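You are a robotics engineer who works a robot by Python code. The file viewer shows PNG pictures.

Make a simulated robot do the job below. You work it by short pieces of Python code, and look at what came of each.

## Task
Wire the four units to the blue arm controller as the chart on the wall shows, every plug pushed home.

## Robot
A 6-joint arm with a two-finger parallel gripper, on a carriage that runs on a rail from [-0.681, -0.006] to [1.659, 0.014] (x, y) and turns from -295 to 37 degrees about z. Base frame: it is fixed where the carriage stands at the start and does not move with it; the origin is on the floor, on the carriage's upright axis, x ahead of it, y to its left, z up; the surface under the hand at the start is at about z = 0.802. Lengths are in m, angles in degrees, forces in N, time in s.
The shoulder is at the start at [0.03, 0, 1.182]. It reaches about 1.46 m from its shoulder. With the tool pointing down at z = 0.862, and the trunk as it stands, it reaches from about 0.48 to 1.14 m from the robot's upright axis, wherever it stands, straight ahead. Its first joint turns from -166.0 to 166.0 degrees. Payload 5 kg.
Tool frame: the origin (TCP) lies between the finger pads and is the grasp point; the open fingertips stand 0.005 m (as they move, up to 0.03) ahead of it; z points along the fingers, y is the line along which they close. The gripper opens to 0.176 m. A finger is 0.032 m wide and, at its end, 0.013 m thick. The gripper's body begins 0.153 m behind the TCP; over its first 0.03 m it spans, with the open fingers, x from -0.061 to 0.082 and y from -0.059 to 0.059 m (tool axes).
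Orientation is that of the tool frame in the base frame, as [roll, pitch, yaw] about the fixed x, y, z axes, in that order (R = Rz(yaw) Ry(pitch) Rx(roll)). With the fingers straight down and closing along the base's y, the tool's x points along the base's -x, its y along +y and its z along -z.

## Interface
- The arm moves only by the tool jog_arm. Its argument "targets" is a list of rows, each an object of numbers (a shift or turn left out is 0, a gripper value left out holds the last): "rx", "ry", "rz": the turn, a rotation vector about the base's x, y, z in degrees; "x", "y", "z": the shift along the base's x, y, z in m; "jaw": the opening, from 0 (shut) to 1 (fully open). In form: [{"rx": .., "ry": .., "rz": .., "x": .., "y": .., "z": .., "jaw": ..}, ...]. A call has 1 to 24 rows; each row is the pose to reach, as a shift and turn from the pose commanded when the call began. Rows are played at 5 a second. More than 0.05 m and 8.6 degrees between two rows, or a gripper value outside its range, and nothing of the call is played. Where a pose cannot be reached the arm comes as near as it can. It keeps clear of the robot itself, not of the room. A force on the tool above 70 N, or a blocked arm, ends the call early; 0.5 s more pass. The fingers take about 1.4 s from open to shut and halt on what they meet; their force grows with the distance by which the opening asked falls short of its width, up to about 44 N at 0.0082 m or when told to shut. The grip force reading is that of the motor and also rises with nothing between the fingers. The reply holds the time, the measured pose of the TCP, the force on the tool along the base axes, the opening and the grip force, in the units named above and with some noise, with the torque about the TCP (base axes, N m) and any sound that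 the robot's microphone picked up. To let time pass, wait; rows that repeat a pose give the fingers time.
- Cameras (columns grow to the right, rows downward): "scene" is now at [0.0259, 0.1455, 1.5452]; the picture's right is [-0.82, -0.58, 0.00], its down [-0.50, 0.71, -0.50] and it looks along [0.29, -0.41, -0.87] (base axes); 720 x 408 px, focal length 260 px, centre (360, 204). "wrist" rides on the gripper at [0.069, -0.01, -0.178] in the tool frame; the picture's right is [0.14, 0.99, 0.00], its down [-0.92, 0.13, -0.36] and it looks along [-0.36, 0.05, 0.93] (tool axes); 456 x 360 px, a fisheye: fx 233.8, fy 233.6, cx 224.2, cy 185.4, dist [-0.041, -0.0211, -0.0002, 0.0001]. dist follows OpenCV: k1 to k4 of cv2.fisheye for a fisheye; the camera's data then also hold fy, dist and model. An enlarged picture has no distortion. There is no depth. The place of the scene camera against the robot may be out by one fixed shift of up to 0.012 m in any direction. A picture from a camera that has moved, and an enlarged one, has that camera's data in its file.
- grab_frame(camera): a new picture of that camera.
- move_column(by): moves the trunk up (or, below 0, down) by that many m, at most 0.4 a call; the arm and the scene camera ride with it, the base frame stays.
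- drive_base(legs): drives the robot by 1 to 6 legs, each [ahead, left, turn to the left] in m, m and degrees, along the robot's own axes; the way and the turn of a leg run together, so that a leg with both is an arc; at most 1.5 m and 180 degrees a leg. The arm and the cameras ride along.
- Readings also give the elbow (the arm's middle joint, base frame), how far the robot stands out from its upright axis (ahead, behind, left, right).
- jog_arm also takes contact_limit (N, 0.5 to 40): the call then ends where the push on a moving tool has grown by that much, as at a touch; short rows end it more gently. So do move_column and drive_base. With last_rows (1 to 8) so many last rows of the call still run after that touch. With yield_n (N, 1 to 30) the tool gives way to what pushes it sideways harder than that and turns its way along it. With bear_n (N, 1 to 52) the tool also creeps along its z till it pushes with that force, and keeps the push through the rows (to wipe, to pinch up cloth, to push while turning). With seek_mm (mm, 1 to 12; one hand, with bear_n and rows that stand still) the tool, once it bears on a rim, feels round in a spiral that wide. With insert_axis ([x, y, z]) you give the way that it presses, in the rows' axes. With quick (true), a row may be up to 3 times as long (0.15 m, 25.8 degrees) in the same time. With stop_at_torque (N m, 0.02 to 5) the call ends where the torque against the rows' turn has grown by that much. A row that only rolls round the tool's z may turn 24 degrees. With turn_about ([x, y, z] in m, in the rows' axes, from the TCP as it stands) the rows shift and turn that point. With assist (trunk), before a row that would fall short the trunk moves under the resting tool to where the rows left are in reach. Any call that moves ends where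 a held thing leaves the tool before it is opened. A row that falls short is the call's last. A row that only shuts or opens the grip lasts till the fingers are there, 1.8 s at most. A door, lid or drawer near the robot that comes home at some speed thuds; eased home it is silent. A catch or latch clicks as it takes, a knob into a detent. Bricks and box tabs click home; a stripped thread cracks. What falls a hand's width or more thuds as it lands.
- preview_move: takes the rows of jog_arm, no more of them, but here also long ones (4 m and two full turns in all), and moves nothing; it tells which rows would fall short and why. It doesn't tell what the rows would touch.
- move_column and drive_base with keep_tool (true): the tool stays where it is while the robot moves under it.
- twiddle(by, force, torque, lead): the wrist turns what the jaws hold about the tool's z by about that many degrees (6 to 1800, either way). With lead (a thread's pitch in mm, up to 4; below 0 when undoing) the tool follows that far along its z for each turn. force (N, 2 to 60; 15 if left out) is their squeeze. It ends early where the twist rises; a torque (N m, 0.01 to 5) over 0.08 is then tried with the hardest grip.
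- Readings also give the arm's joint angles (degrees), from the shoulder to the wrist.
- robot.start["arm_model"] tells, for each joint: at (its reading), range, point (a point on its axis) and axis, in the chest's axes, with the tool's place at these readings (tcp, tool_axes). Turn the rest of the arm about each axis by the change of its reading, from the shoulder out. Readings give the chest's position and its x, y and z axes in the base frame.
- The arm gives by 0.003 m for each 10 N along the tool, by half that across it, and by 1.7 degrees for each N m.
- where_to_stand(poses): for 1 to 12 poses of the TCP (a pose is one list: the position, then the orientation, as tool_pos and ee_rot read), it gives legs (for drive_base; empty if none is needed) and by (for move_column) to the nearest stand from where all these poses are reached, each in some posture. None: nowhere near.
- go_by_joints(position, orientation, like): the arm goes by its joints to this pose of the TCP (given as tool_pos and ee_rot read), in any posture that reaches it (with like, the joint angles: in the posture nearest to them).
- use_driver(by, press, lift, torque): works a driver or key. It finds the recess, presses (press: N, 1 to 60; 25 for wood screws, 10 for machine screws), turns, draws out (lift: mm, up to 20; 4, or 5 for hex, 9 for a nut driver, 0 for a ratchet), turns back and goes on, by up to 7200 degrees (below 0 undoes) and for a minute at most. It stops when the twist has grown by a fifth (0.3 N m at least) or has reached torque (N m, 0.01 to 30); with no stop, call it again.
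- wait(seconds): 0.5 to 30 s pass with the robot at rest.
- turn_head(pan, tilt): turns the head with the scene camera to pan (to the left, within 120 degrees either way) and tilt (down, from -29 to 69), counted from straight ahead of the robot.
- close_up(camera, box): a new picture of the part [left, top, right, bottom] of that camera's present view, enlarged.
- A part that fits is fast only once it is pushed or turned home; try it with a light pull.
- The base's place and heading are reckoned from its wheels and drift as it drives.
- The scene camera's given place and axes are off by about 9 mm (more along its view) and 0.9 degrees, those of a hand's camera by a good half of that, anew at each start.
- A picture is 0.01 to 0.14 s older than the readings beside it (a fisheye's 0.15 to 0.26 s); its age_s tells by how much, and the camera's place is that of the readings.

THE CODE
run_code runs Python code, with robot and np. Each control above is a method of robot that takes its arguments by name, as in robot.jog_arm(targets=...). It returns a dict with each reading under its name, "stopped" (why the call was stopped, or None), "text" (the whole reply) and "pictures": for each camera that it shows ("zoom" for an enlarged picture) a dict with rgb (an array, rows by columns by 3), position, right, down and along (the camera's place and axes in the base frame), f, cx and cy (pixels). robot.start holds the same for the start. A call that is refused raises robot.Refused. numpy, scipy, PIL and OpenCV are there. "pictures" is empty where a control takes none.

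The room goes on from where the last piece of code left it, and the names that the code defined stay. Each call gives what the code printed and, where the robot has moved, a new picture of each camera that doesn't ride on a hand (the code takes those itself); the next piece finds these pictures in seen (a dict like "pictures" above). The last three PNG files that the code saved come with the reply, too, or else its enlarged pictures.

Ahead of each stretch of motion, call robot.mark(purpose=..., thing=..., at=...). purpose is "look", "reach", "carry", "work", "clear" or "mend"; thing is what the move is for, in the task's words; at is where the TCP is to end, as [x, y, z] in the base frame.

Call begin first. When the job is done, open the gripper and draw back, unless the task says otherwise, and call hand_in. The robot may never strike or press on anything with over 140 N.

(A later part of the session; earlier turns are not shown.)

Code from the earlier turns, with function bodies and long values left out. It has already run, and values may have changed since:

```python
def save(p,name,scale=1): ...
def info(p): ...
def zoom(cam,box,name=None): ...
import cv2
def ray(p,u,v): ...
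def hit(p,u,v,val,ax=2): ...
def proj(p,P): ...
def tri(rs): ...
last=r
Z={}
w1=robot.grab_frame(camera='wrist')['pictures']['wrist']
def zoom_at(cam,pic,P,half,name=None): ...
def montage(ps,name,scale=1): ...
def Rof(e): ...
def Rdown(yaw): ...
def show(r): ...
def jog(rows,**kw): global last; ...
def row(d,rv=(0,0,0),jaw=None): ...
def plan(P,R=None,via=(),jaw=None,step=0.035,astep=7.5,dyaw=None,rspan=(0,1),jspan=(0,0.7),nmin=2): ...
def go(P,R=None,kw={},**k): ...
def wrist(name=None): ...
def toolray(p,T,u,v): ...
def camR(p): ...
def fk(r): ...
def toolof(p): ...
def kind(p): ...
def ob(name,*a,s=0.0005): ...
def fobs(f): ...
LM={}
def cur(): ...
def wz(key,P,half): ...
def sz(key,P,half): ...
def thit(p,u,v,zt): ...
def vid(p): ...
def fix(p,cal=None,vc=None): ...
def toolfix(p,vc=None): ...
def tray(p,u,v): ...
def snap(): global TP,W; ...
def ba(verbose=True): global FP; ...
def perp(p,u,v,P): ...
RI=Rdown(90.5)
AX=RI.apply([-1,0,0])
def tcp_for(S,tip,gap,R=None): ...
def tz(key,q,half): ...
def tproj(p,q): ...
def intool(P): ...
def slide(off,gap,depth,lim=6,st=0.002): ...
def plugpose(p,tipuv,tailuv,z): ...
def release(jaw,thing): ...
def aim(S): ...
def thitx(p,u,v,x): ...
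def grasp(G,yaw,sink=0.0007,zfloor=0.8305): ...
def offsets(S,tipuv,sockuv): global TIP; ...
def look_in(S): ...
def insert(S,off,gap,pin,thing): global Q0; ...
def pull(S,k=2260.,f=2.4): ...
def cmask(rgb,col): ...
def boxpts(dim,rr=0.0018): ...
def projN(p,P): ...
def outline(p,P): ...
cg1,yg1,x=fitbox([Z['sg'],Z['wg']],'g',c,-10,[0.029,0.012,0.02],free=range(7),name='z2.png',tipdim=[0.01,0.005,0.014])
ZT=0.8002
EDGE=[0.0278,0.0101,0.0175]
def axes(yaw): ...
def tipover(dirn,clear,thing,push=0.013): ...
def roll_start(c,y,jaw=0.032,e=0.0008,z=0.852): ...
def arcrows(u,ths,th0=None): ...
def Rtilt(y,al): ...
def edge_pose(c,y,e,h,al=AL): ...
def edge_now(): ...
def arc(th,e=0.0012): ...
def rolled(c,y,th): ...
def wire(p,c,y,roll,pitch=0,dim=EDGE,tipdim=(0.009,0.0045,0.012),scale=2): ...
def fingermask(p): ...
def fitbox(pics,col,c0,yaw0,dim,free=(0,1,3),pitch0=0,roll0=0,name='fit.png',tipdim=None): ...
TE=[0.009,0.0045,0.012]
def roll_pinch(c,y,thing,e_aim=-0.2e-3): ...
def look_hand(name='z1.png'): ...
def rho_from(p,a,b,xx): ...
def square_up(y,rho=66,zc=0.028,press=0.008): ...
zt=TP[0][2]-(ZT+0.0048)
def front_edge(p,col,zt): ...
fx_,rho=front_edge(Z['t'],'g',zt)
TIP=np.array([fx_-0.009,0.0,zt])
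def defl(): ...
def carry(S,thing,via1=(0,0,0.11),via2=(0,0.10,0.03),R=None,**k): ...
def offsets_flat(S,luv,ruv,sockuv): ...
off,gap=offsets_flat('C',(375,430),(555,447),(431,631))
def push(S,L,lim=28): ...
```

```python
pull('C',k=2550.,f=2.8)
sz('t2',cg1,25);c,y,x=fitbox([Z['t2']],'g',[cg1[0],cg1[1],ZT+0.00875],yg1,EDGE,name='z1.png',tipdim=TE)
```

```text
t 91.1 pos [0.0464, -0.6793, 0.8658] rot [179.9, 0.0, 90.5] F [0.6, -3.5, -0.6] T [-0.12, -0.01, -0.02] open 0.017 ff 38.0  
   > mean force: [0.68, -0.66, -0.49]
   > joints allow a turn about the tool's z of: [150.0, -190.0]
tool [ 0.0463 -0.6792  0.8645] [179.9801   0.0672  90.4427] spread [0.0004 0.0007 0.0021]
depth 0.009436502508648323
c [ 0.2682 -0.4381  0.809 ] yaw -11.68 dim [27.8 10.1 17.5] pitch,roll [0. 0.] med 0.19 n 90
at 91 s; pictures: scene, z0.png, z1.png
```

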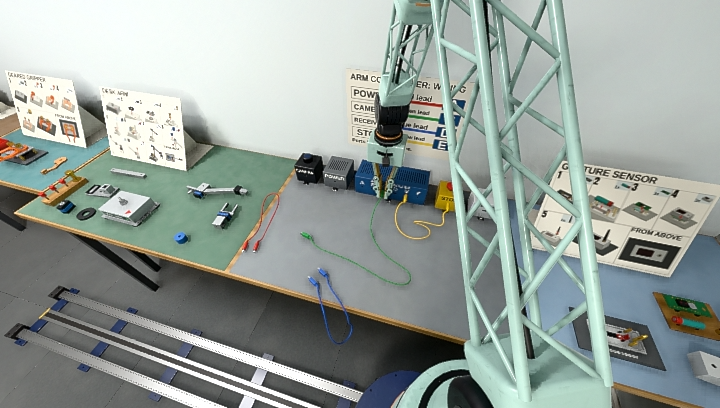

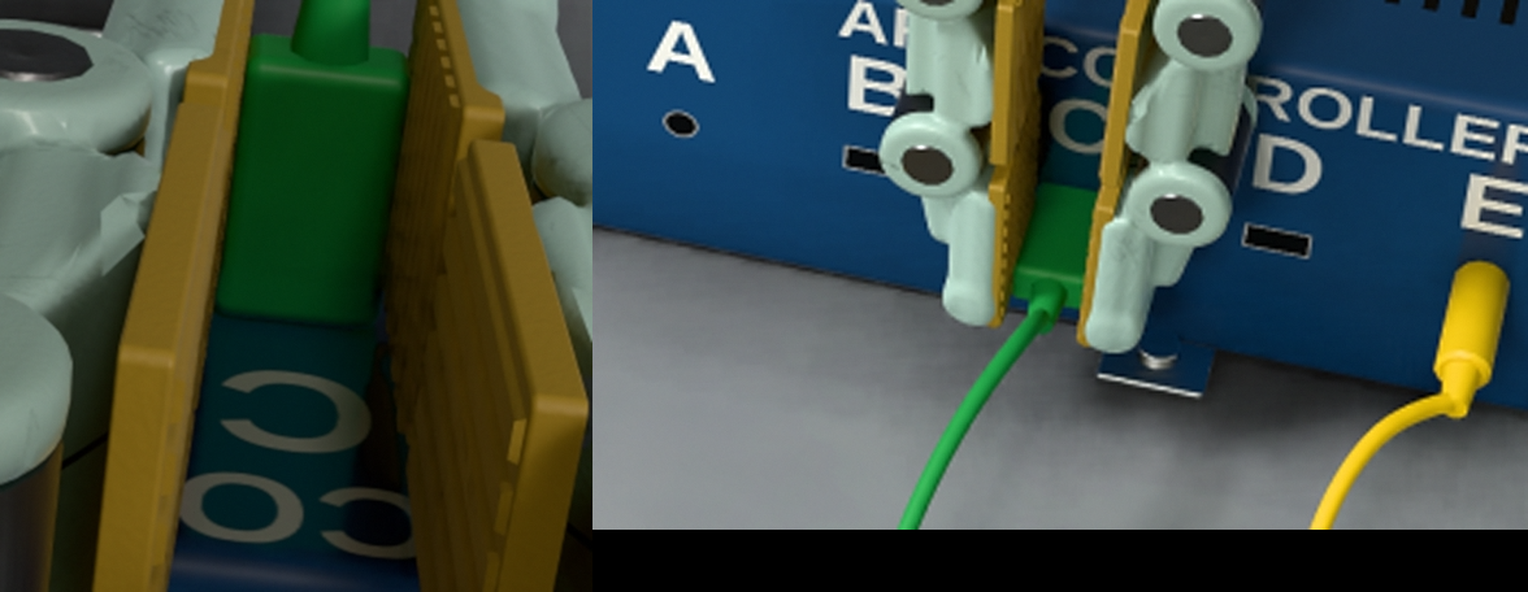

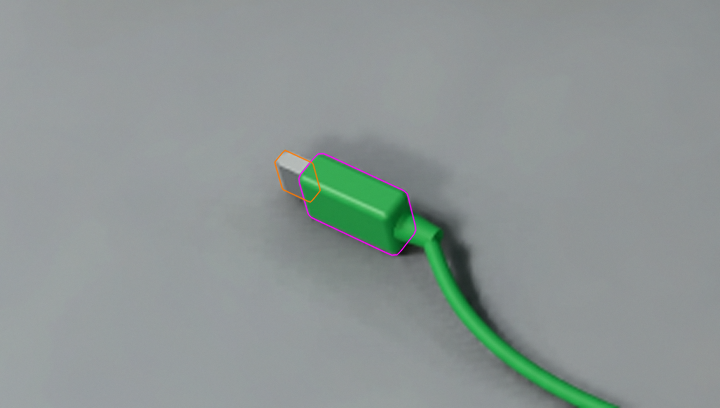

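```python
WR=0.0187;AL=27.;EDG=np.array([0,-WR/2,0.0298])
def to_roll(c,y,col,thing,via1=(0,0.004,0.13),hi=0.10,**k):
    P,R=edge_pose(c,y,-0.0003,0.0175+0.005,AL);p,_=cur()
    robot.mark(purpose='reach',thing=thing,at=P.tolist())
    kw=dict(via=[p+via1,P+[0,0,hi],P+[0,0,0.05]],jaw=WR,jspan=(0.3,0.7),rspan=(0.12,0.85),step=0.04);kw.update(k)
    pl=plan(P,R,**kw);t=robot.preview_move(targets=[row(d_,np.degrees(r_.as_rotvec()),j) for d_,r_,j in pl][-24:])['text'];print(t)
    if 'every row' not in t: return
    go(P,R,**kw);snap();wz('t',c,30);sz('t2',c,25);save(Z['t2'],'z1.png')
    c,y,x=fitbox([Z['t']],col,c,y,EDGE,name='z0.png',tipdim=TE)
    d,n=axes(y);E=edge_now();print('e',-(E-c)@n,'h',E[2]-ZT,'back',-(E-c)@d);return c,y
release(0.028,'green plug in port C');snap()
c,y=to_roll(c,y,'g','green lead, second plug')
```

```text
t 91.9 pos [0.0466, -0.6772, 0.8643] rot [-180.0, -0.1, 90.5] F [-0.9, 0.4, 0.0] T [0.01, 0.01, 0.01] open 0.0279 ff 0.1  
   > mean force: [0.04, -1.05, -0.1]
   > joints allow a turn about the tool's z of: [150.0, -190.0]
tool [ 0.0466 -0.6774  0.8641] [-179.9616   -0.2287   90.4729] spread [0.0001 0.0012 0.0012]
every row is in reach
rows 18
t 95.9 pos [0.2655, -0.4165, 0.8477] rot [-152.8, -0.3, 168.5] F [0.7, -0.5, -0.4] T [0.02, 0.04, -0.02] open 0.0188 ff 0.1  
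   > joints allow a turn about the tool's z of: [90.0, -250.0]
tool [ 0.2653 -0.4164  0.8464] [-152.8538   -0.2531  168.4693] spread [0.001  0.0003 0.0021]
c [ 0.2682 -0.4396  0.809 ] yaw -10.91 dim [27.8 10.1 17.5] pitch,roll [0. 0.] med 0.056 n 56
e -0.00030024838614428964 h 0.02397382284157168 back 0.007548849938435809
at 96 s; pictures: scene, z1.png, z0.png
```

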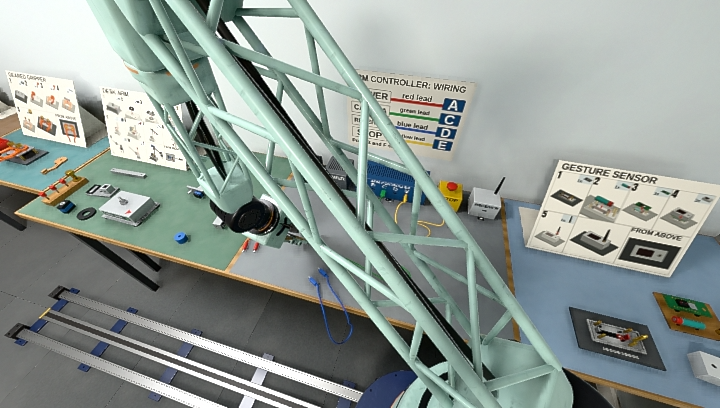

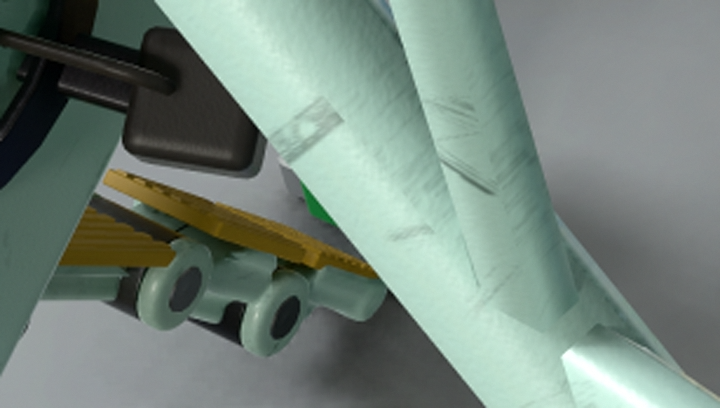

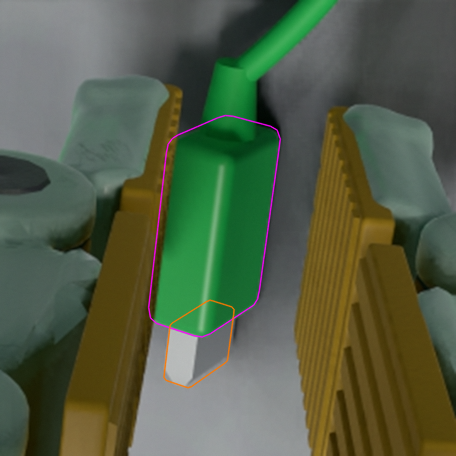

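```python
roll_pinch(c,y,'second green plug: roll it over and pinch it across its width');look_hand()
```

```text
t 97.4 pos [0.2656, -0.4155, 0.8409] rot [-152.8, -0.2, 168.5] F [0.2, 0.3, 0.2] T [0.0, 0.02, 0.01] open 0.0188 ff 0.2 STOP stopped in row 5: the force on the tool changed by as much as was asked; the commanded pose now lies on the row's line, as far along as the tool got
   > joints allow a turn about the tool's z of: [90.0, -250.0]
   > stopped in row 5: the force on the tool changed by as much as was asked; the commanded pose now lies on the row's line, as far along as the tool got
tool [ 0.2657 -0.416   0.8393] [-152.9036   -0.1643  168.5222] spread [0.0004 0.0013 0.0026]
touch: e -0.0008370538365808052 h 0.01682857234297208
t 99.3 pos [0.2637, -0.4279, 0.8371] rot [-152.3, 0.0, 168.4] F [-0.9, -5.2, 11.4] T [-0.31, 0.03, -0.04] open 0.0166 ff 3.5  
   > joints allow a turn about the tool's z of: [90.0, -250.0]
tool [ 0.2634 -0.4285  0.8366] [-152.3981   -0.1326  168.4472] spread [0.0007 0.0009 0.0008]
e 0.011151334638522305 h 0.013813748826969618
at 99 s; pictures: scene, z1.png
```

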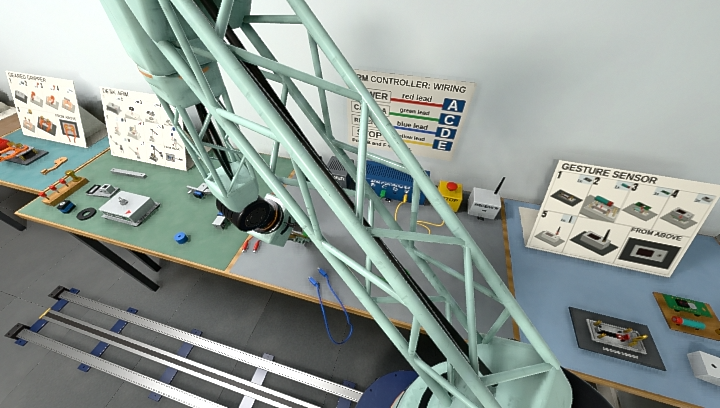

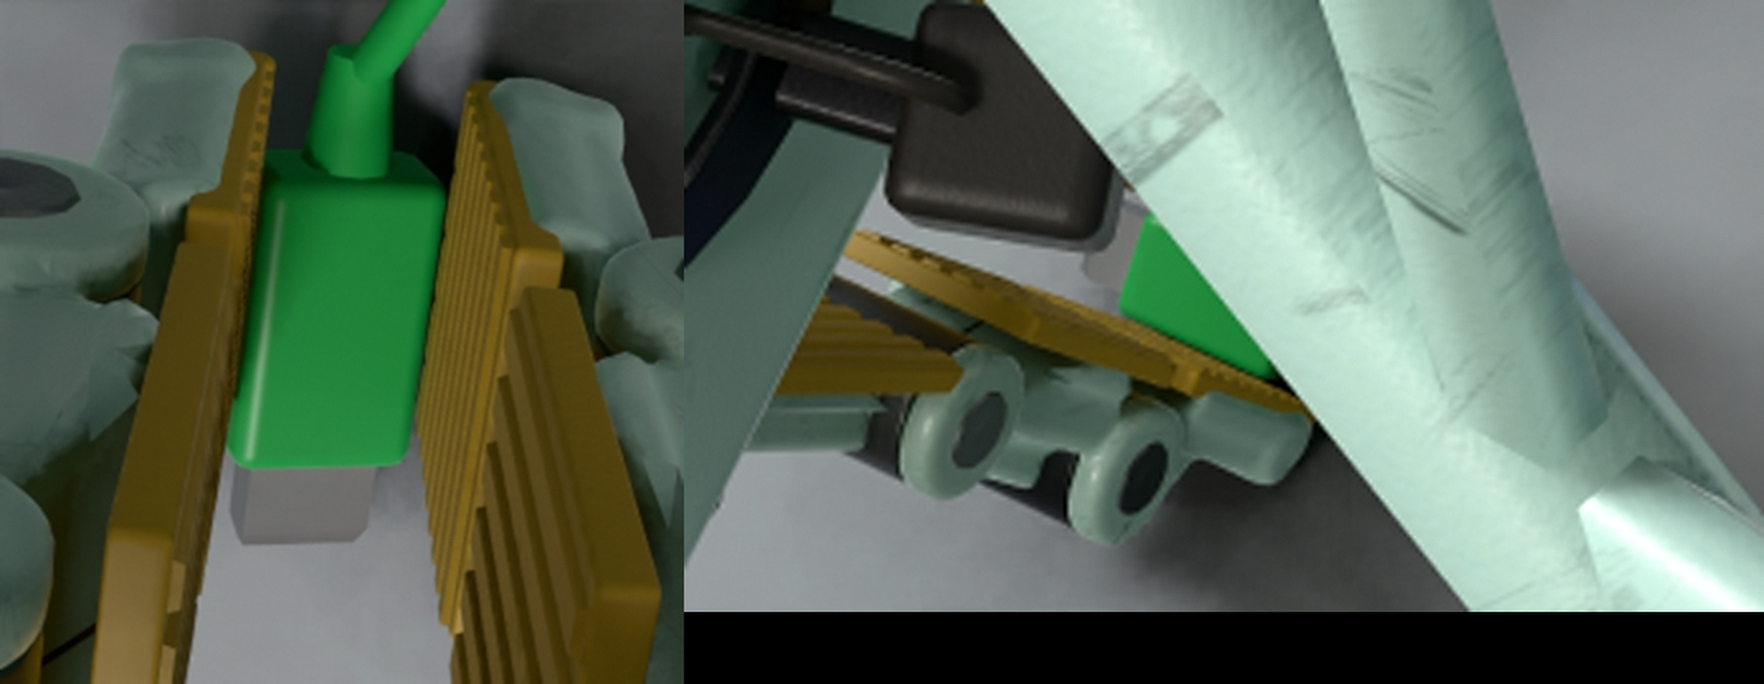

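```python
rho=rho_from(Z['t'],(248/1.5,468/1.5),(395/1.5,465/1.5),-0.0215);rho_from(Z['t'],(246/1.5,544/1.5),(356/1.5,541/1.5),-0.0305)
th=rho-27.6;cc=rolled(c,y,th);R=Rof([th,0,y])
print(th,'K',intool(cc+R.apply([0,0.005,-0.0085])),'NT',intool(cc+R.apply([0,0.005,0.0085])),'FT',intool(cc+R.apply([0,-0.005,0.0085])))
montage([wire(Z['t'],cc,y,th,dim=[0.0275,0.01,0.017],scale=2)],'z0.png')
```

```text
[-0.0215 -0.0063  0.0259] [-0.0215  0.007   0.0302] rho 71.93366002044284
[-0.0305 -0.0056  0.0287] [-0.0305  0.0046  0.0319] rho 72.33254179908857
44.33366002044284 K [-0.0069  0.0064  0.0295] NT [-0.007  -0.0097  0.0243] FT [-0.0071 -0.0128  0.0338]
at 99 s; pictures: z0.png
```

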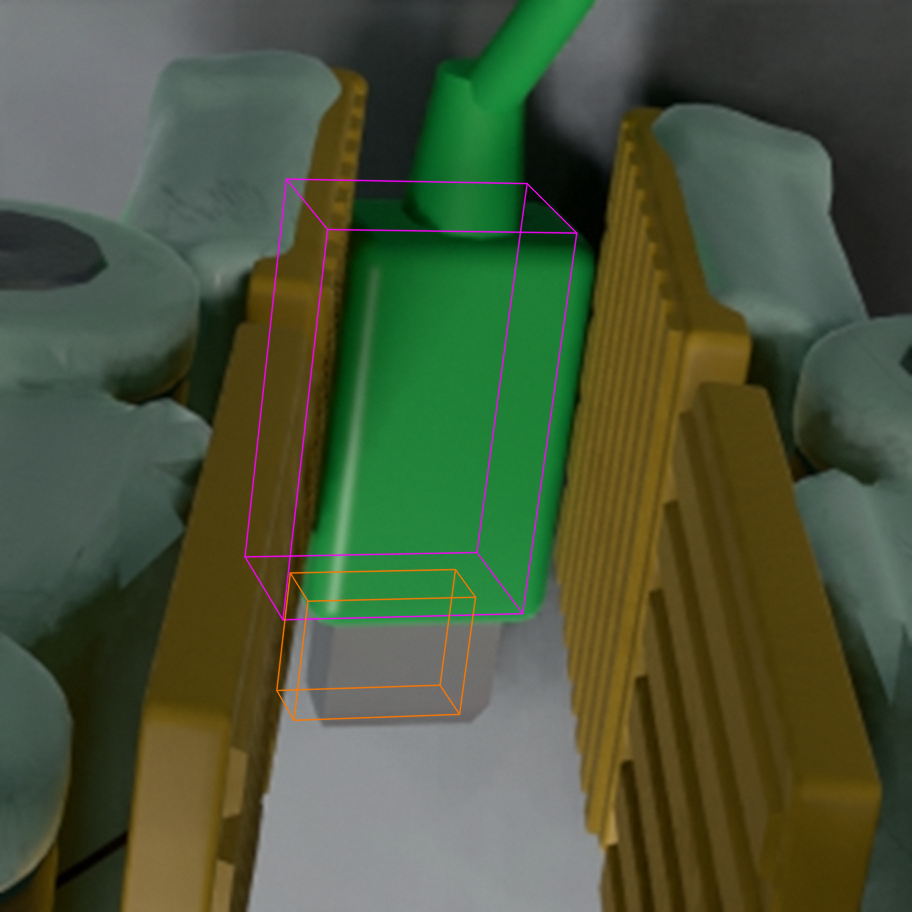

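```python
d,n=axes(y)
jog([row(-n*0.0005,jaw=0.0187),row(-n*0.0018,jaw=0.0187),row(-n*0.0024,jaw=0.0187),row(-n*0.0026,jaw=0.0187),row(-n*0.003,jaw=0.015)])
snap();E=edge_now();print('e',-(E-c)@n,'h',E[2]-ZT);look_hand();front_edge(Z['t'],'g',0.029)
```

```text
t 100.7 pos [0.2632, -0.4291, 0.8365] rot [-153.2, 0.2, 168.5] F [1.7, 2.8, 6.4] T [0.02, -0.01, 0.01] open 0.0191 ff 17.6  
   > joints allow a turn about the tool's z of: [90.0, -250.0]
tool [ 0.2629 -0.4292  0.8355] [-153.2099    0.1824  168.4905] spread [0.0012 0.0003 0.0017]
e 0.012730701903342915 h 0.012968667722349614
front x -0.0221 rho 62.5 rms 6e-05
at 101 s; pictures: scene, z1.png
```

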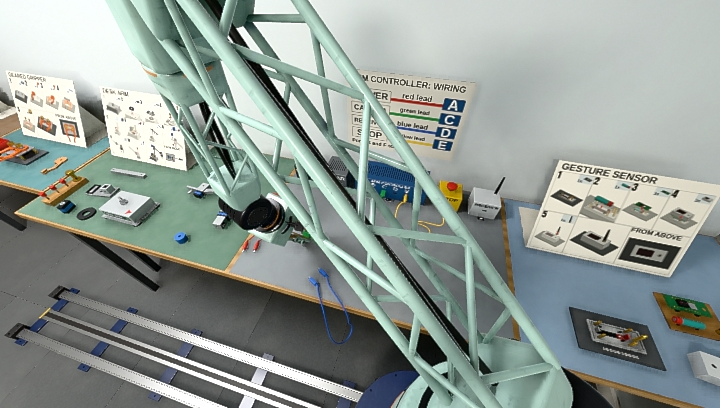

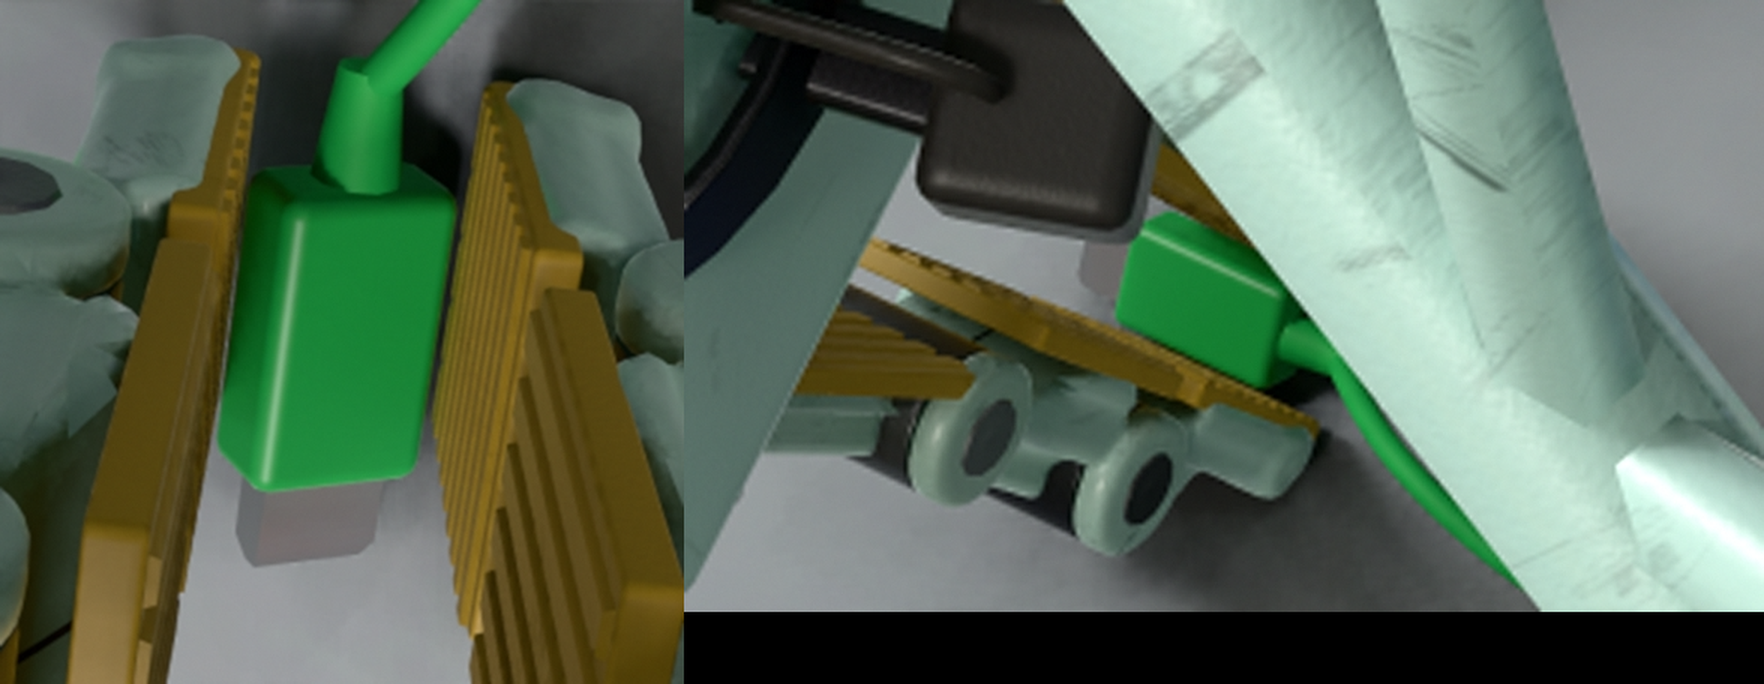

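```python
square_up(y-0.4,rho=64);snap();look_hand();zt=TP[0][2]-(ZT+0.0048);fx_,rho=front_edge(Z['t'],'g',zt)
sz('scam',[0.379,-0.69,0.83],22);wz('wcam',[0.379,-0.696,0.84],20);montage([Z['wcam'],Z['scam']],'z0.png')
```

```text
pivot [ 0.2681 -0.4419  0.8005]
t 103.6 pos [0.2582, -0.4518, 0.8301] rot [-180.0, -0.2, 168.7] F [-0.4, 1.0, 7.6] T [-0.02, -0.1, 0.02] open 0.0174 ff 9.2  
   > joints allow a turn about the tool's z of: [200.0, -140.0]
tool [ 0.2581 -0.4518  0.8296] [-179.9052   -0.1701  168.618 ] spread [0.0012 0.0016 0.0013]
front x -0.0213 rho 89.8 rms 0.0
at 104 s; pictures: scene, z1.png, z0.png
```

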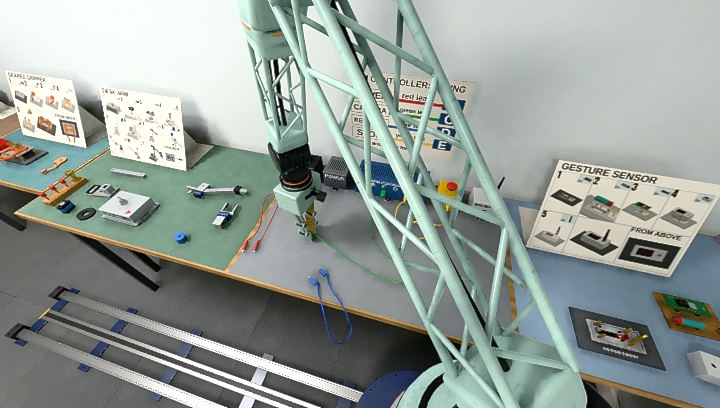

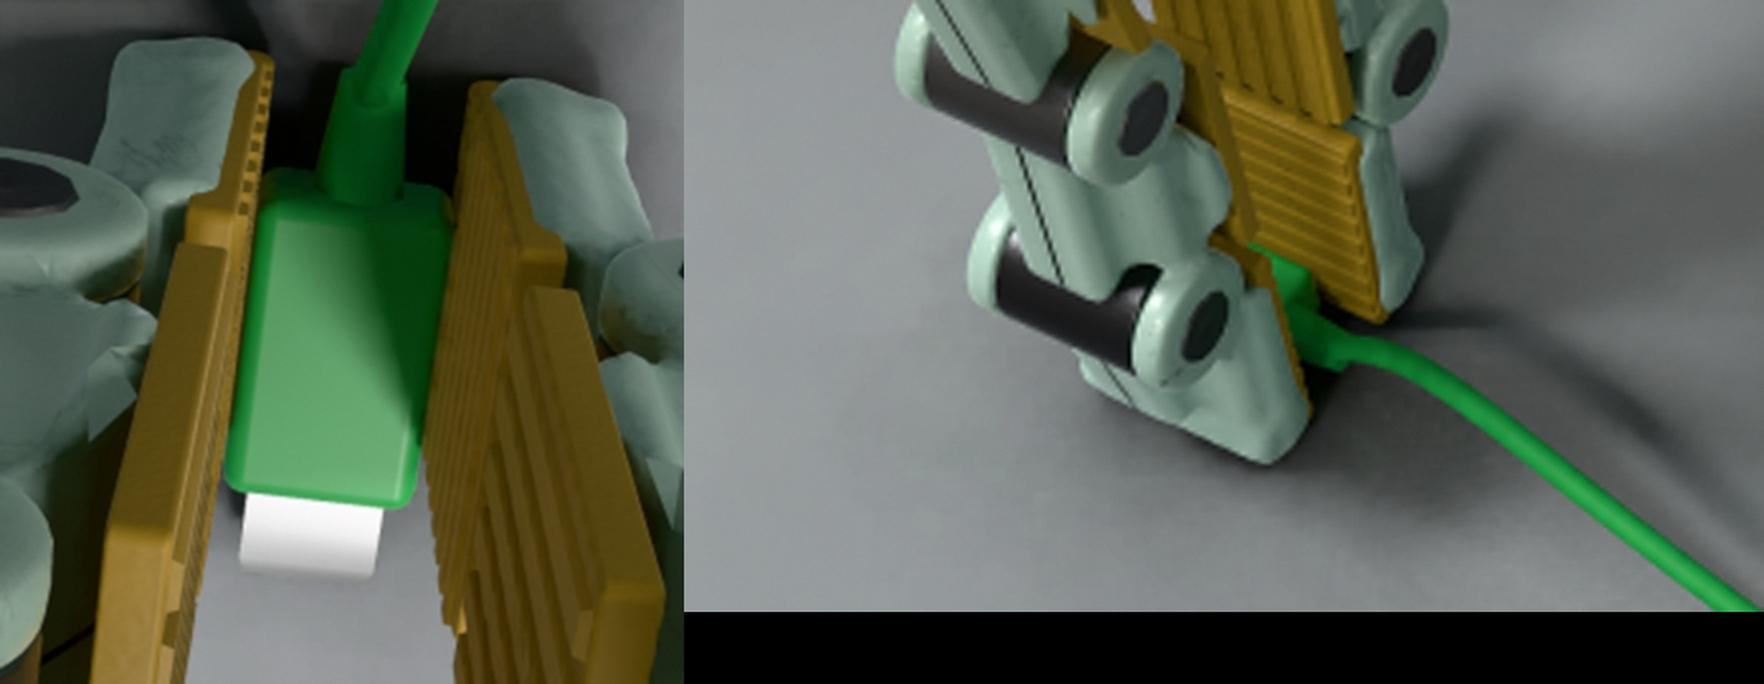

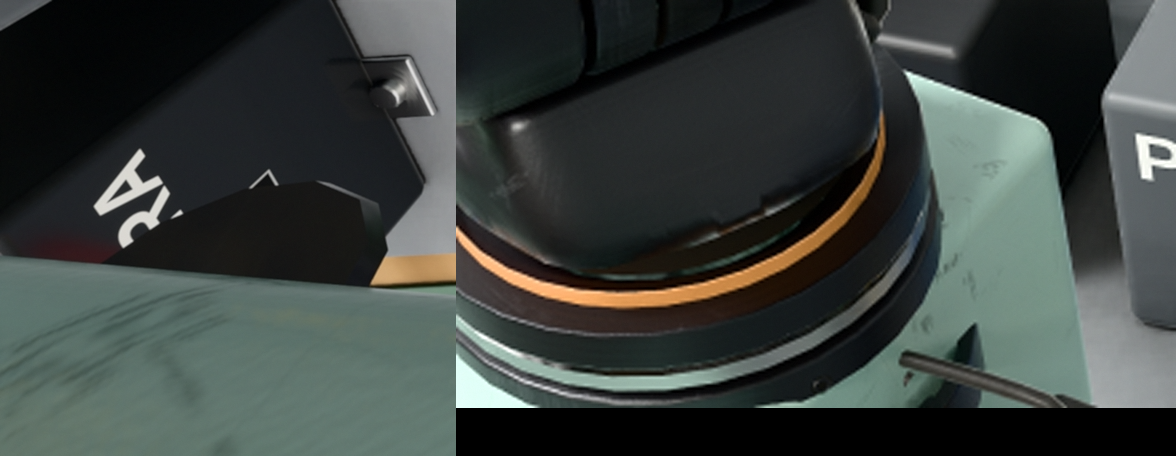

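```python
print(hit(fix(Z['left']),161,238,-0.6967,1),hit(fix(Z['left']),433,291,-0.6977,1))
LM['CAM']=hit(fix(Z['left']),161,238,-0.6967,1);LM['CAM'][2]=0.8404
jog([row([0,0,0.001],jaw=0)]*2);snap();tz('t',[-0.014,0,0.025],26);zt=0.0246;fx_,rho=front_edge(Z['t'],'g',zt);TIP=np.array([fx_-0.009,0,zt])
carry('CAM','green lead, second plug to CAMERA',via1=(0,0,0.08),via2=(0,0.09,0.02));front_edge(Z['aim'],'g',zt)
```

```text
[ 0.3791 -0.6967  0.8403] [ 0.2498 -0.6977  0.8404]
t 104.4 pos [0.2581, -0.4517, 0.8301] rot [-179.9, -0.1, 168.7] F [0.4, 0.3, 6.3] T [-0.06, 0.02, 0.01] open 0.0168 ff 37.9  
   > joints allow a turn about the tool's z of: [200.0, -140.0]
tool [ 0.258  -0.4517  0.8294] [-179.8393   -0.092   168.605 ] spread [0.0005 0.0002 0.0013]
front x -0.0213 rho 89.7 rms 1e-05
rows 17
t 108.2 pos [0.3798, -0.6558, 0.8653] rot [-179.8, -0.1, 90.8] F [-0.2, 0.7, -0.9] T [-0.03, 0.01, -0.03] open 0.0173 ff 37.7  
   > joints allow a turn about the tool's z of: [120.0, -210.0]
tool [ 0.3791 -0.6557  0.8652] [-179.8654   -0.0626   90.7244] spread [0.0012 0.001  0.0007]
pred tip [452.2108 506.9997] socket [426.4708 642.2693]
front x -0.0213 rho 88.9 rms 2e-05
at 108 s; pictures: scene, z0.png, z1.png
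```

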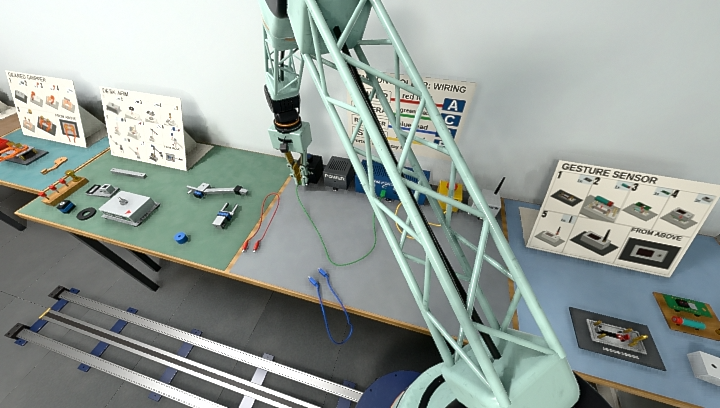

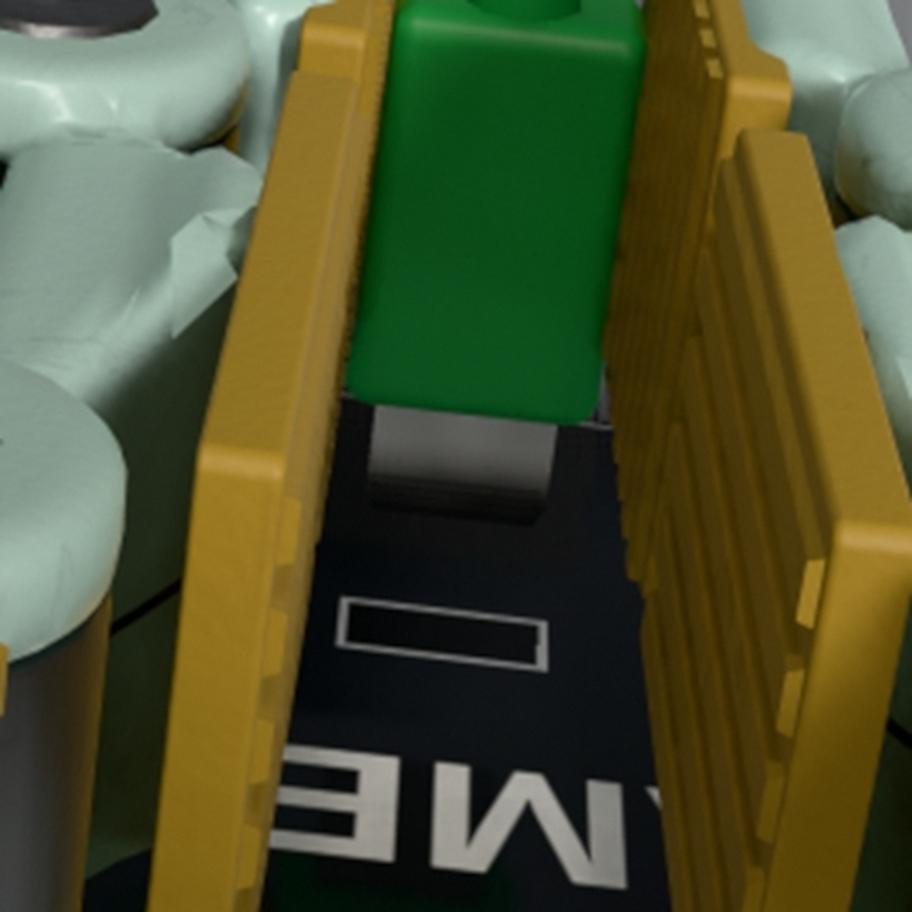

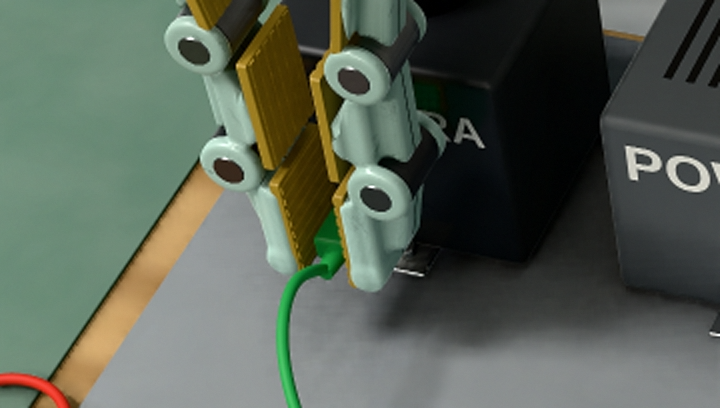

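```python
def insert(S,off,gap,pin,thing):
    global Q0
    Q0=TP[0]+TP[1].apply(TIP)+off+gap*AX
    robot.mark(purpose='work',thing=thing,at=(TP[0]+off+(gap+pin)*AX).tolist())
    r=slide(off,gap,pin+0.003); snap(); dep=(TP[0]+TP[1].apply(TIP)-Q0)@AX; print('depth',dep)
    if dep>max(0.002,pin-0.008): push(S,pin-dep+0.0055)
    else: look_in(S)
off,gap=offsets_flat('CAM',(374,430),(555,447),(442.5,634))
insert('CAM',off*0.8,gap,0.009,'green plug into CAMERA')
```

```text
TIP [-0.0303  0.0001  0.0246] w 0.012085331626914095 gap 0.00991263959700803 off [ 0.0005  0.     -0.0002] socket at [ 0.3801 -0.6959  0.8404]
t 110.2 pos [0.3807, -0.6687, 0.8643] rot [-179.9, -0.3, 90.9] F [1.6, -1.8, 0.8] T [0.16, 0.05, 0.02] open 0.0173 ff 38.1 STOP stopped in row 8: the force on the tool changed by as much as was asked; the commanded pose now lies on the row's line, as far along as the tool got
   > joints allow a turn about the tool's z of: [120.0, -210.0]
   > stopped in row 8: the force on the tool changed by as much as was asked; the commanded pose now lies on the row's line, as far along as the tool got
tool [ 0.3804 -0.6693  0.8639] [-179.8747   -0.3183   90.8236] spread [0.0004 0.0015 0.002 ]
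depth 0.003621268273442356
t 111.7 pos [0.3799, -0.6751, 0.8653] rot [-179.9, -0.7, 90.9] F [-0.1, 12.5, 0.1] T [0.25, -0.05, 0.0] open 0.0173 ff 37.4  
   > joints allow a turn about the tool's z of: [130.0, -210.0]
   > heard: snap
tool [ 0.3795 -0.6751  0.8649] [-179.8894   -0.7043   90.8584] spread [0.001  0.0001 0.001 ]
depth 0.00928988270774148
at 112 s; pictures: scene, z0.png
```

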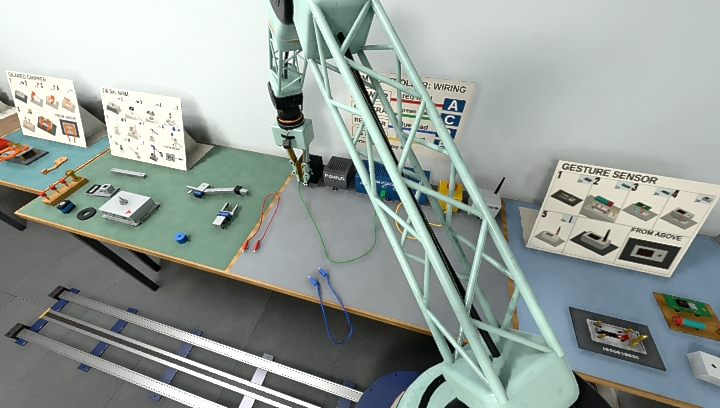

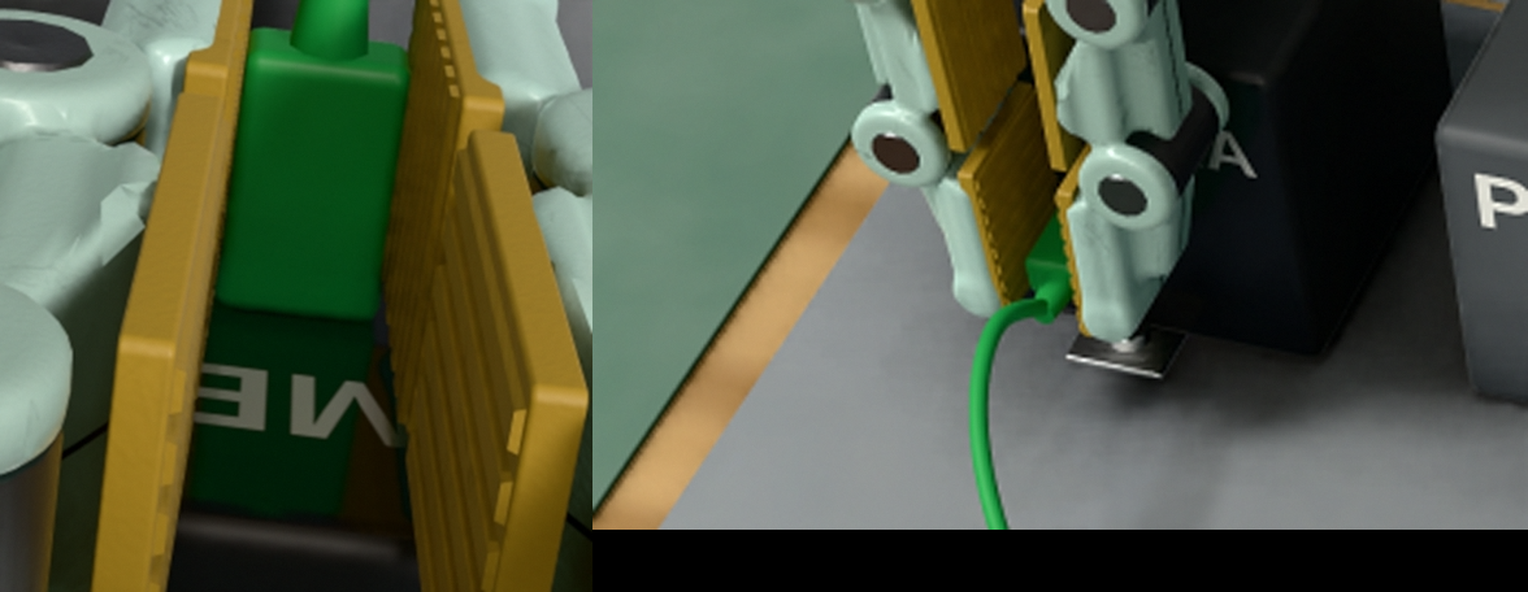

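```python
pull('CAM',k=2550.,f=2.8)
sz('sr',[0.43,-0.34,0.807],24);wz('wr',[0.43,-0.34,0.807],24);montage([Z['sr'],Z['wr']],'z1.png')
sz('sall',[0.25,-0.45,0.8],120);save(Z['sall'],'z2.png',1.5)
```

```text
t 112.6 pos [0.3798, -0.6748, 0.865] rot [179.9, 0.0, 90.8] F [2.9, -1.8, -1.4] T [-0.04, -0.08, 0.01] open 0.0173 ff 37.6  
   > mean force: [3.08, -1.28, -0.6]
   > joints allow a turn about the tool's z of: [130.0, -210.0]
tool [ 0.3799 -0.6752  0.8642] [179.8882   0.0764  90.8394] spread [0.0004 0.0006 0.0013]
depth 0.009678193012726655
Traceback (most recent call last):
  File "code68", line 3, in <module>
    sz('sr',[0.43,-0.34,0.807],24);wz('wr',[0.43,-0.34,0.807],24);montage([Z['sr'],Z['wr']],'z1.png')
                                   ~~^^^^^^^^^^^^^^^^^^^^^^^^^^^^
  File "code14", line 8, in wz
    def wz(key,P,half): Z[key]=zoom_at('wrist',fix(W),P,half); return Z[key]
                               ~~~~~~~^^^^^^^^^^^^^^^^^^^^^^^
  File "code8", line 4, in zoom_at
    return zoom(cam,[round(u-half),round(v-half*a),round(u+half),round(v+half*a)],name)
  File "code2", line 3, in zoom
    r=robot.close_up(camera=cam,box=[int(b) for b in box]); z=r['pictures']['zoom']
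Refused: -78 is not a number from 0 to 360
at 113 s; pictures: scene, z0.png
```

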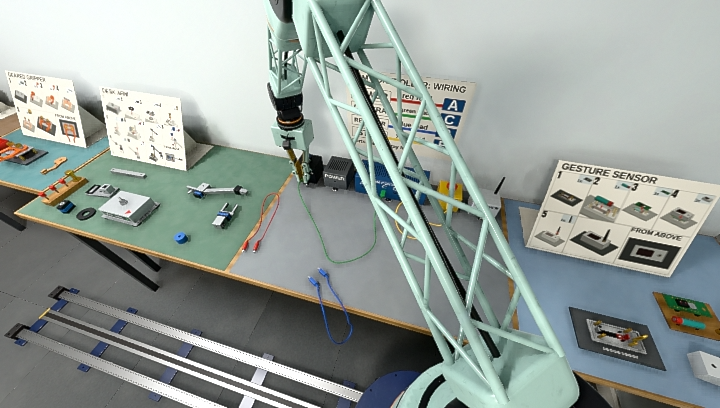

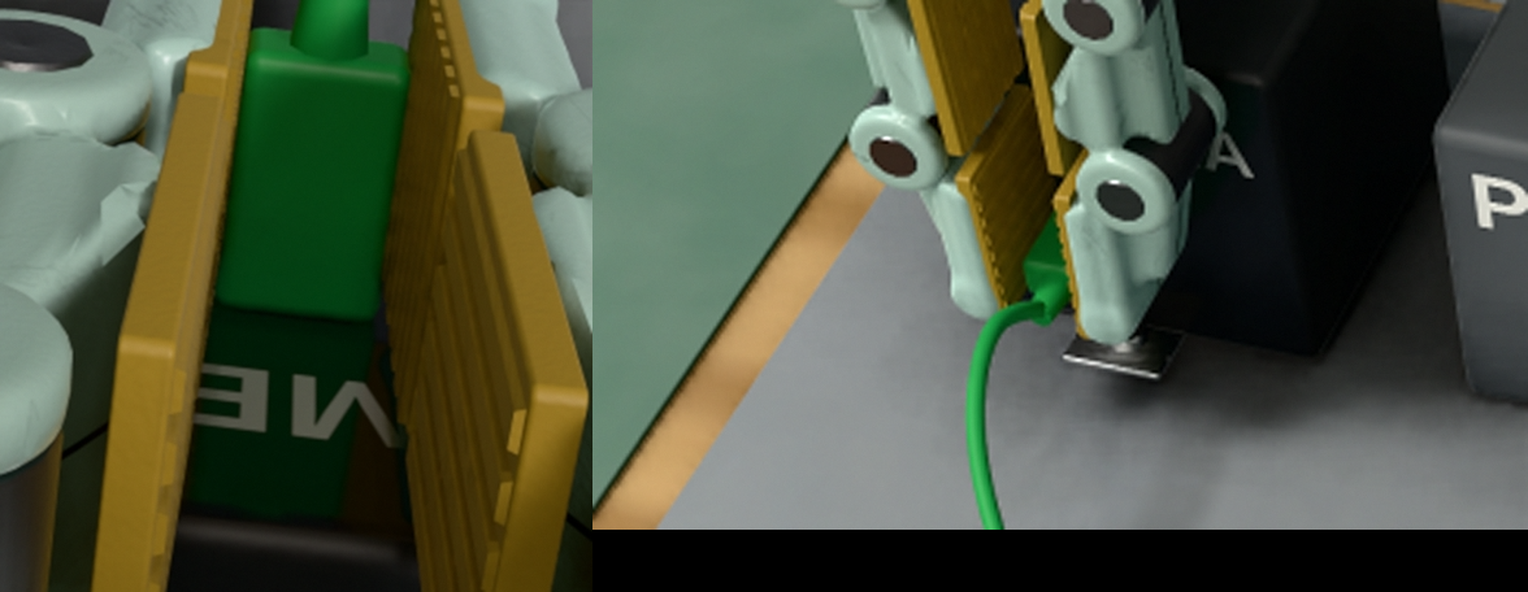

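```python
save(Z['sr'],'z1.png')
sz('sall',[0.33,-0.48,0.8],105);save(Z['sall'],'z2.png',1.5)
p,R=cur()
for dy in (196,-164):
    P=np.array([0.416,-0.355,0.85]);pl=plan(P,Rdown(90.8+dy),via=[p+[0,0,0.13],P+[0,0,0.1]],dyaw=dy,astep=20,step=0.06)
    print(dy,len(pl),robot.preview_move(targets=[row(d_,np.degrees(r_.as_rotvec())) for d_,r_,j in pl])['text'])
```

```text
196 13 would fall short: row 11, 12, 13 (row 11: joint 6 at its end (1 is at the shoulder); short by 0.007 m and 62.0 degrees; another posture of the arm reaches the last pose; with assist the robot looks for a place from which the rows are in reach)
-164 12 would fall short: row 9, 10, 11, 12 (row 9: joint 6 at its end (1 is at the shoulder); short by 0.045 m and 19.0 degrees; another posture of the arm reaches the last pose; with assist the robot looks for a place from which the rows are in reach)
at 113 s; pictures: scene, z1.png, z2.png
```

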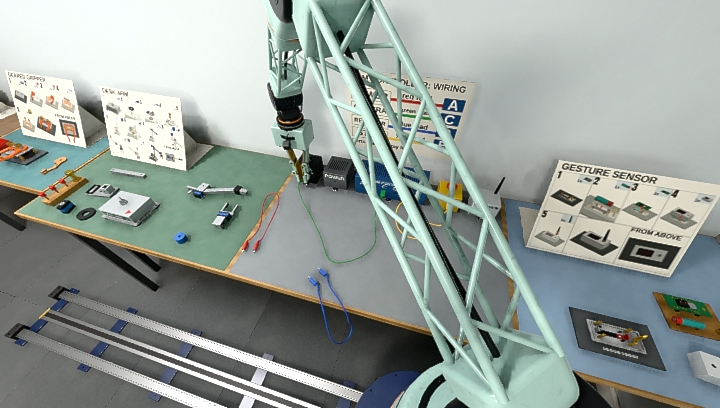

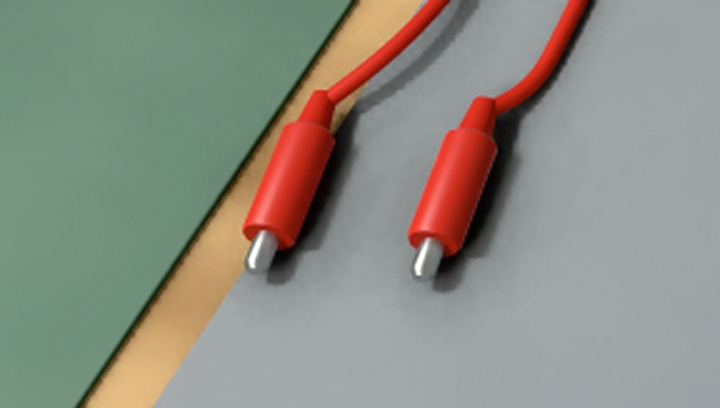

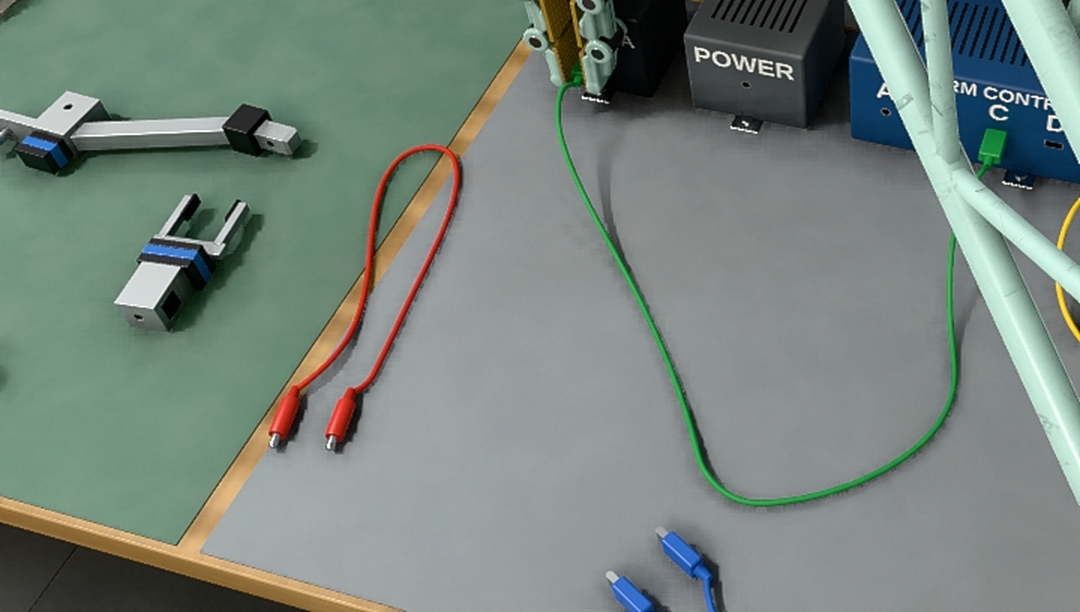

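```python
ZRR=ZT+0.0065
t2,d2,a2=plugpose(Z['sr'],(421,275),(485,101),ZRR);t1,d1,a1=plugpose(Z['sr'],(253,269),(323,96),ZRR)
print('wall foot',hit(fix(Z['left']),345,139,0.80),hit(fix(Z['left']),625,190,0.80),hit(fix(Z['ctl']),700,207,0.80))
sz('t2',TP[0]+[0,0.02,0.22],70);im=Z['t2']['rgb'].copy()
for xx in (0.08,0.10,0.12,0.14):
    uv=projN(fix(Z['t2']),TP[0]+TP[1].apply([[xx,0,-0.15],[xx,0,-0.35]]));cv2.line(im,tuple(uv[0].astype(int)),tuple(uv[1].astype(int)),(255,0,255),1)
im2=Z['hand']['rgb'].copy();T=toolfix(w1)
for xx in (0.08,0.10,0.12,0.14):
    uv=projN(fix(Z['hand']),T[0]+T[1].apply([[xx,0,-0.15],[xx,0,-0.35]]));cv2.line(im2,tuple(uv[0].astype(int)),tuple(uv[1].astype(int)),(255,0,255),1)
montage([im,im2],'z0.png')
G=t2-d2*0.033;P=np.array([G[0],G[1],0.85]);p,_=cur()
rows=[row(P-p,[0,0,a2-90.8])]+[row(P-p+f*(np.array([0.25,-0.66,0.865])-P),[0,0,a2-90.8+f*(270.5-a2)]) for f in (0.25,0.5,0.75,1)]+[row(np.array([0.134,-0.68,0.865])-p,[0,0,179.7])]
print(robot.preview_move(targets=rows)['text'])
```

```text
tip [ 0.4087 -0.3286  0.8067] tail [ 0.4194 -0.3739  0.8067] len 0.04657924872364695 ang 103.18581846878791
tip [ 0.4458 -0.3196  0.8067] tail [ 0.4562 -0.3648  0.8067] len 0.04641569192744392 ang 103.02205448197928
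wall foot [ 0.3457 -0.8289  0.8   ] [ 0.2015 -0.8305  0.8   ] [-0.1356 -0.8346  0.8   ]
every row is in reach
at 113 s; pictures: scene, z0.png
```

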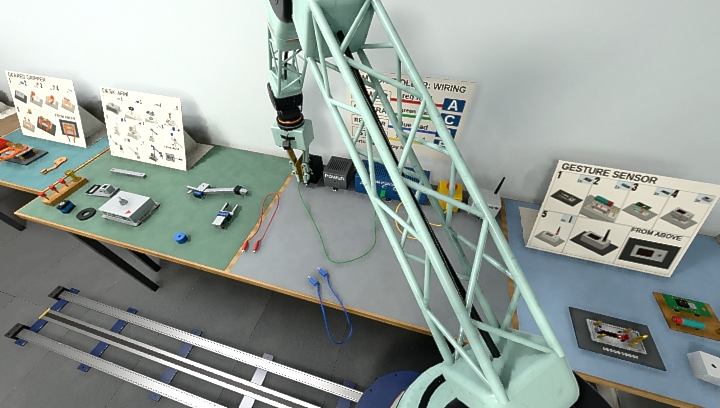

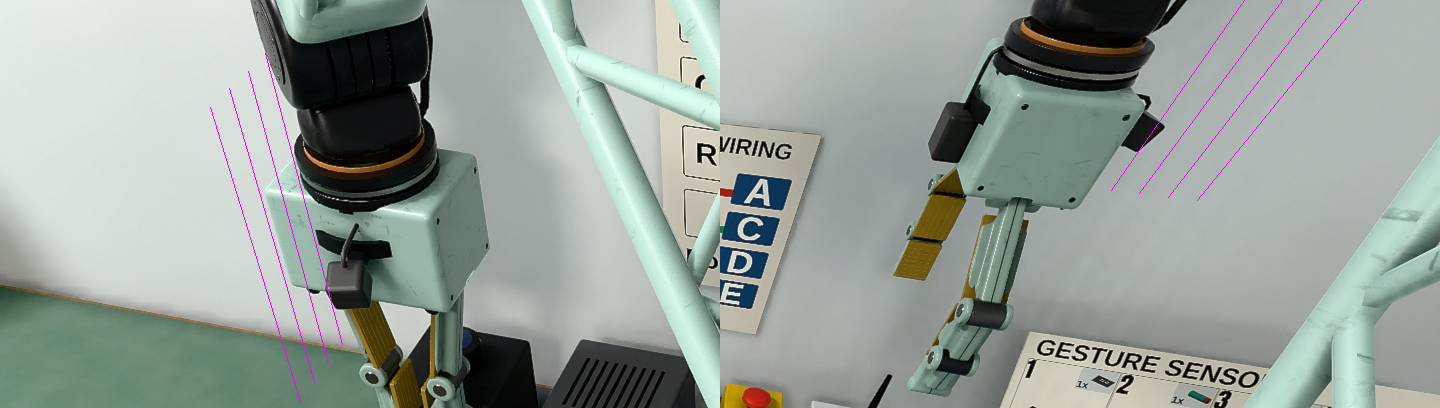

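```python
release(0.026,'green plug in CAMERA');snap()
robot.mark(purpose='reach',thing='red lead, first plug',at=[G[0],G[1],0.830])
p,_=cur();P=np.array([G[0],G[1],0.849])
go(P,Rdown(a2),via=[p+[0,0.002,0.11],p+[0,0.02,0.10],P+[0,0,0.10]],rspan=(0.2,0.85),step=0.04)
snap();wz('t',G+d2*0.01,30);wz('t3',t1-d1*0.02+[0.012,0,0],36);sz('t2',G,25);montage([Z['t'],Z['t3']],'z0.png',1.5);save(Z['t2'],'z1.png')
```

```text
t 113.2 pos [0.3784, -0.6744, 0.8656] rot [179.9, 0.1, 90.4] F [0.0, 0.6, -0.5] T [0.0, 0.01, -0.03] open 0.0258 ff 0.2  
   > mean force: [0.51, -1.11, -0.51]
   > joints allow a turn about the tool's z of: [130.0, -210.0]
tool [ 0.3787 -0.6747  0.8648] [179.9195   0.1131  90.3406] spread [0.0018 0.0008 0.0016]
rows 14
t 116.5 pos [0.4169, -0.36, 0.8499] rot [-179.8, 0.0, 103.3] F [0.2, 0.4, 0.5] T [-0.04, 0.0, -0.02] open 0.0258 ff 0.1  
   > joints allow a turn about the tool's z of: [120.0, -220.0]
tool [ 0.417  -0.3603  0.8492] [-179.7126   -0.092   103.3773] spread [0.0006 0.0007 0.0012]
at 116 s; pictures: scene, z0.png, z1.png
```

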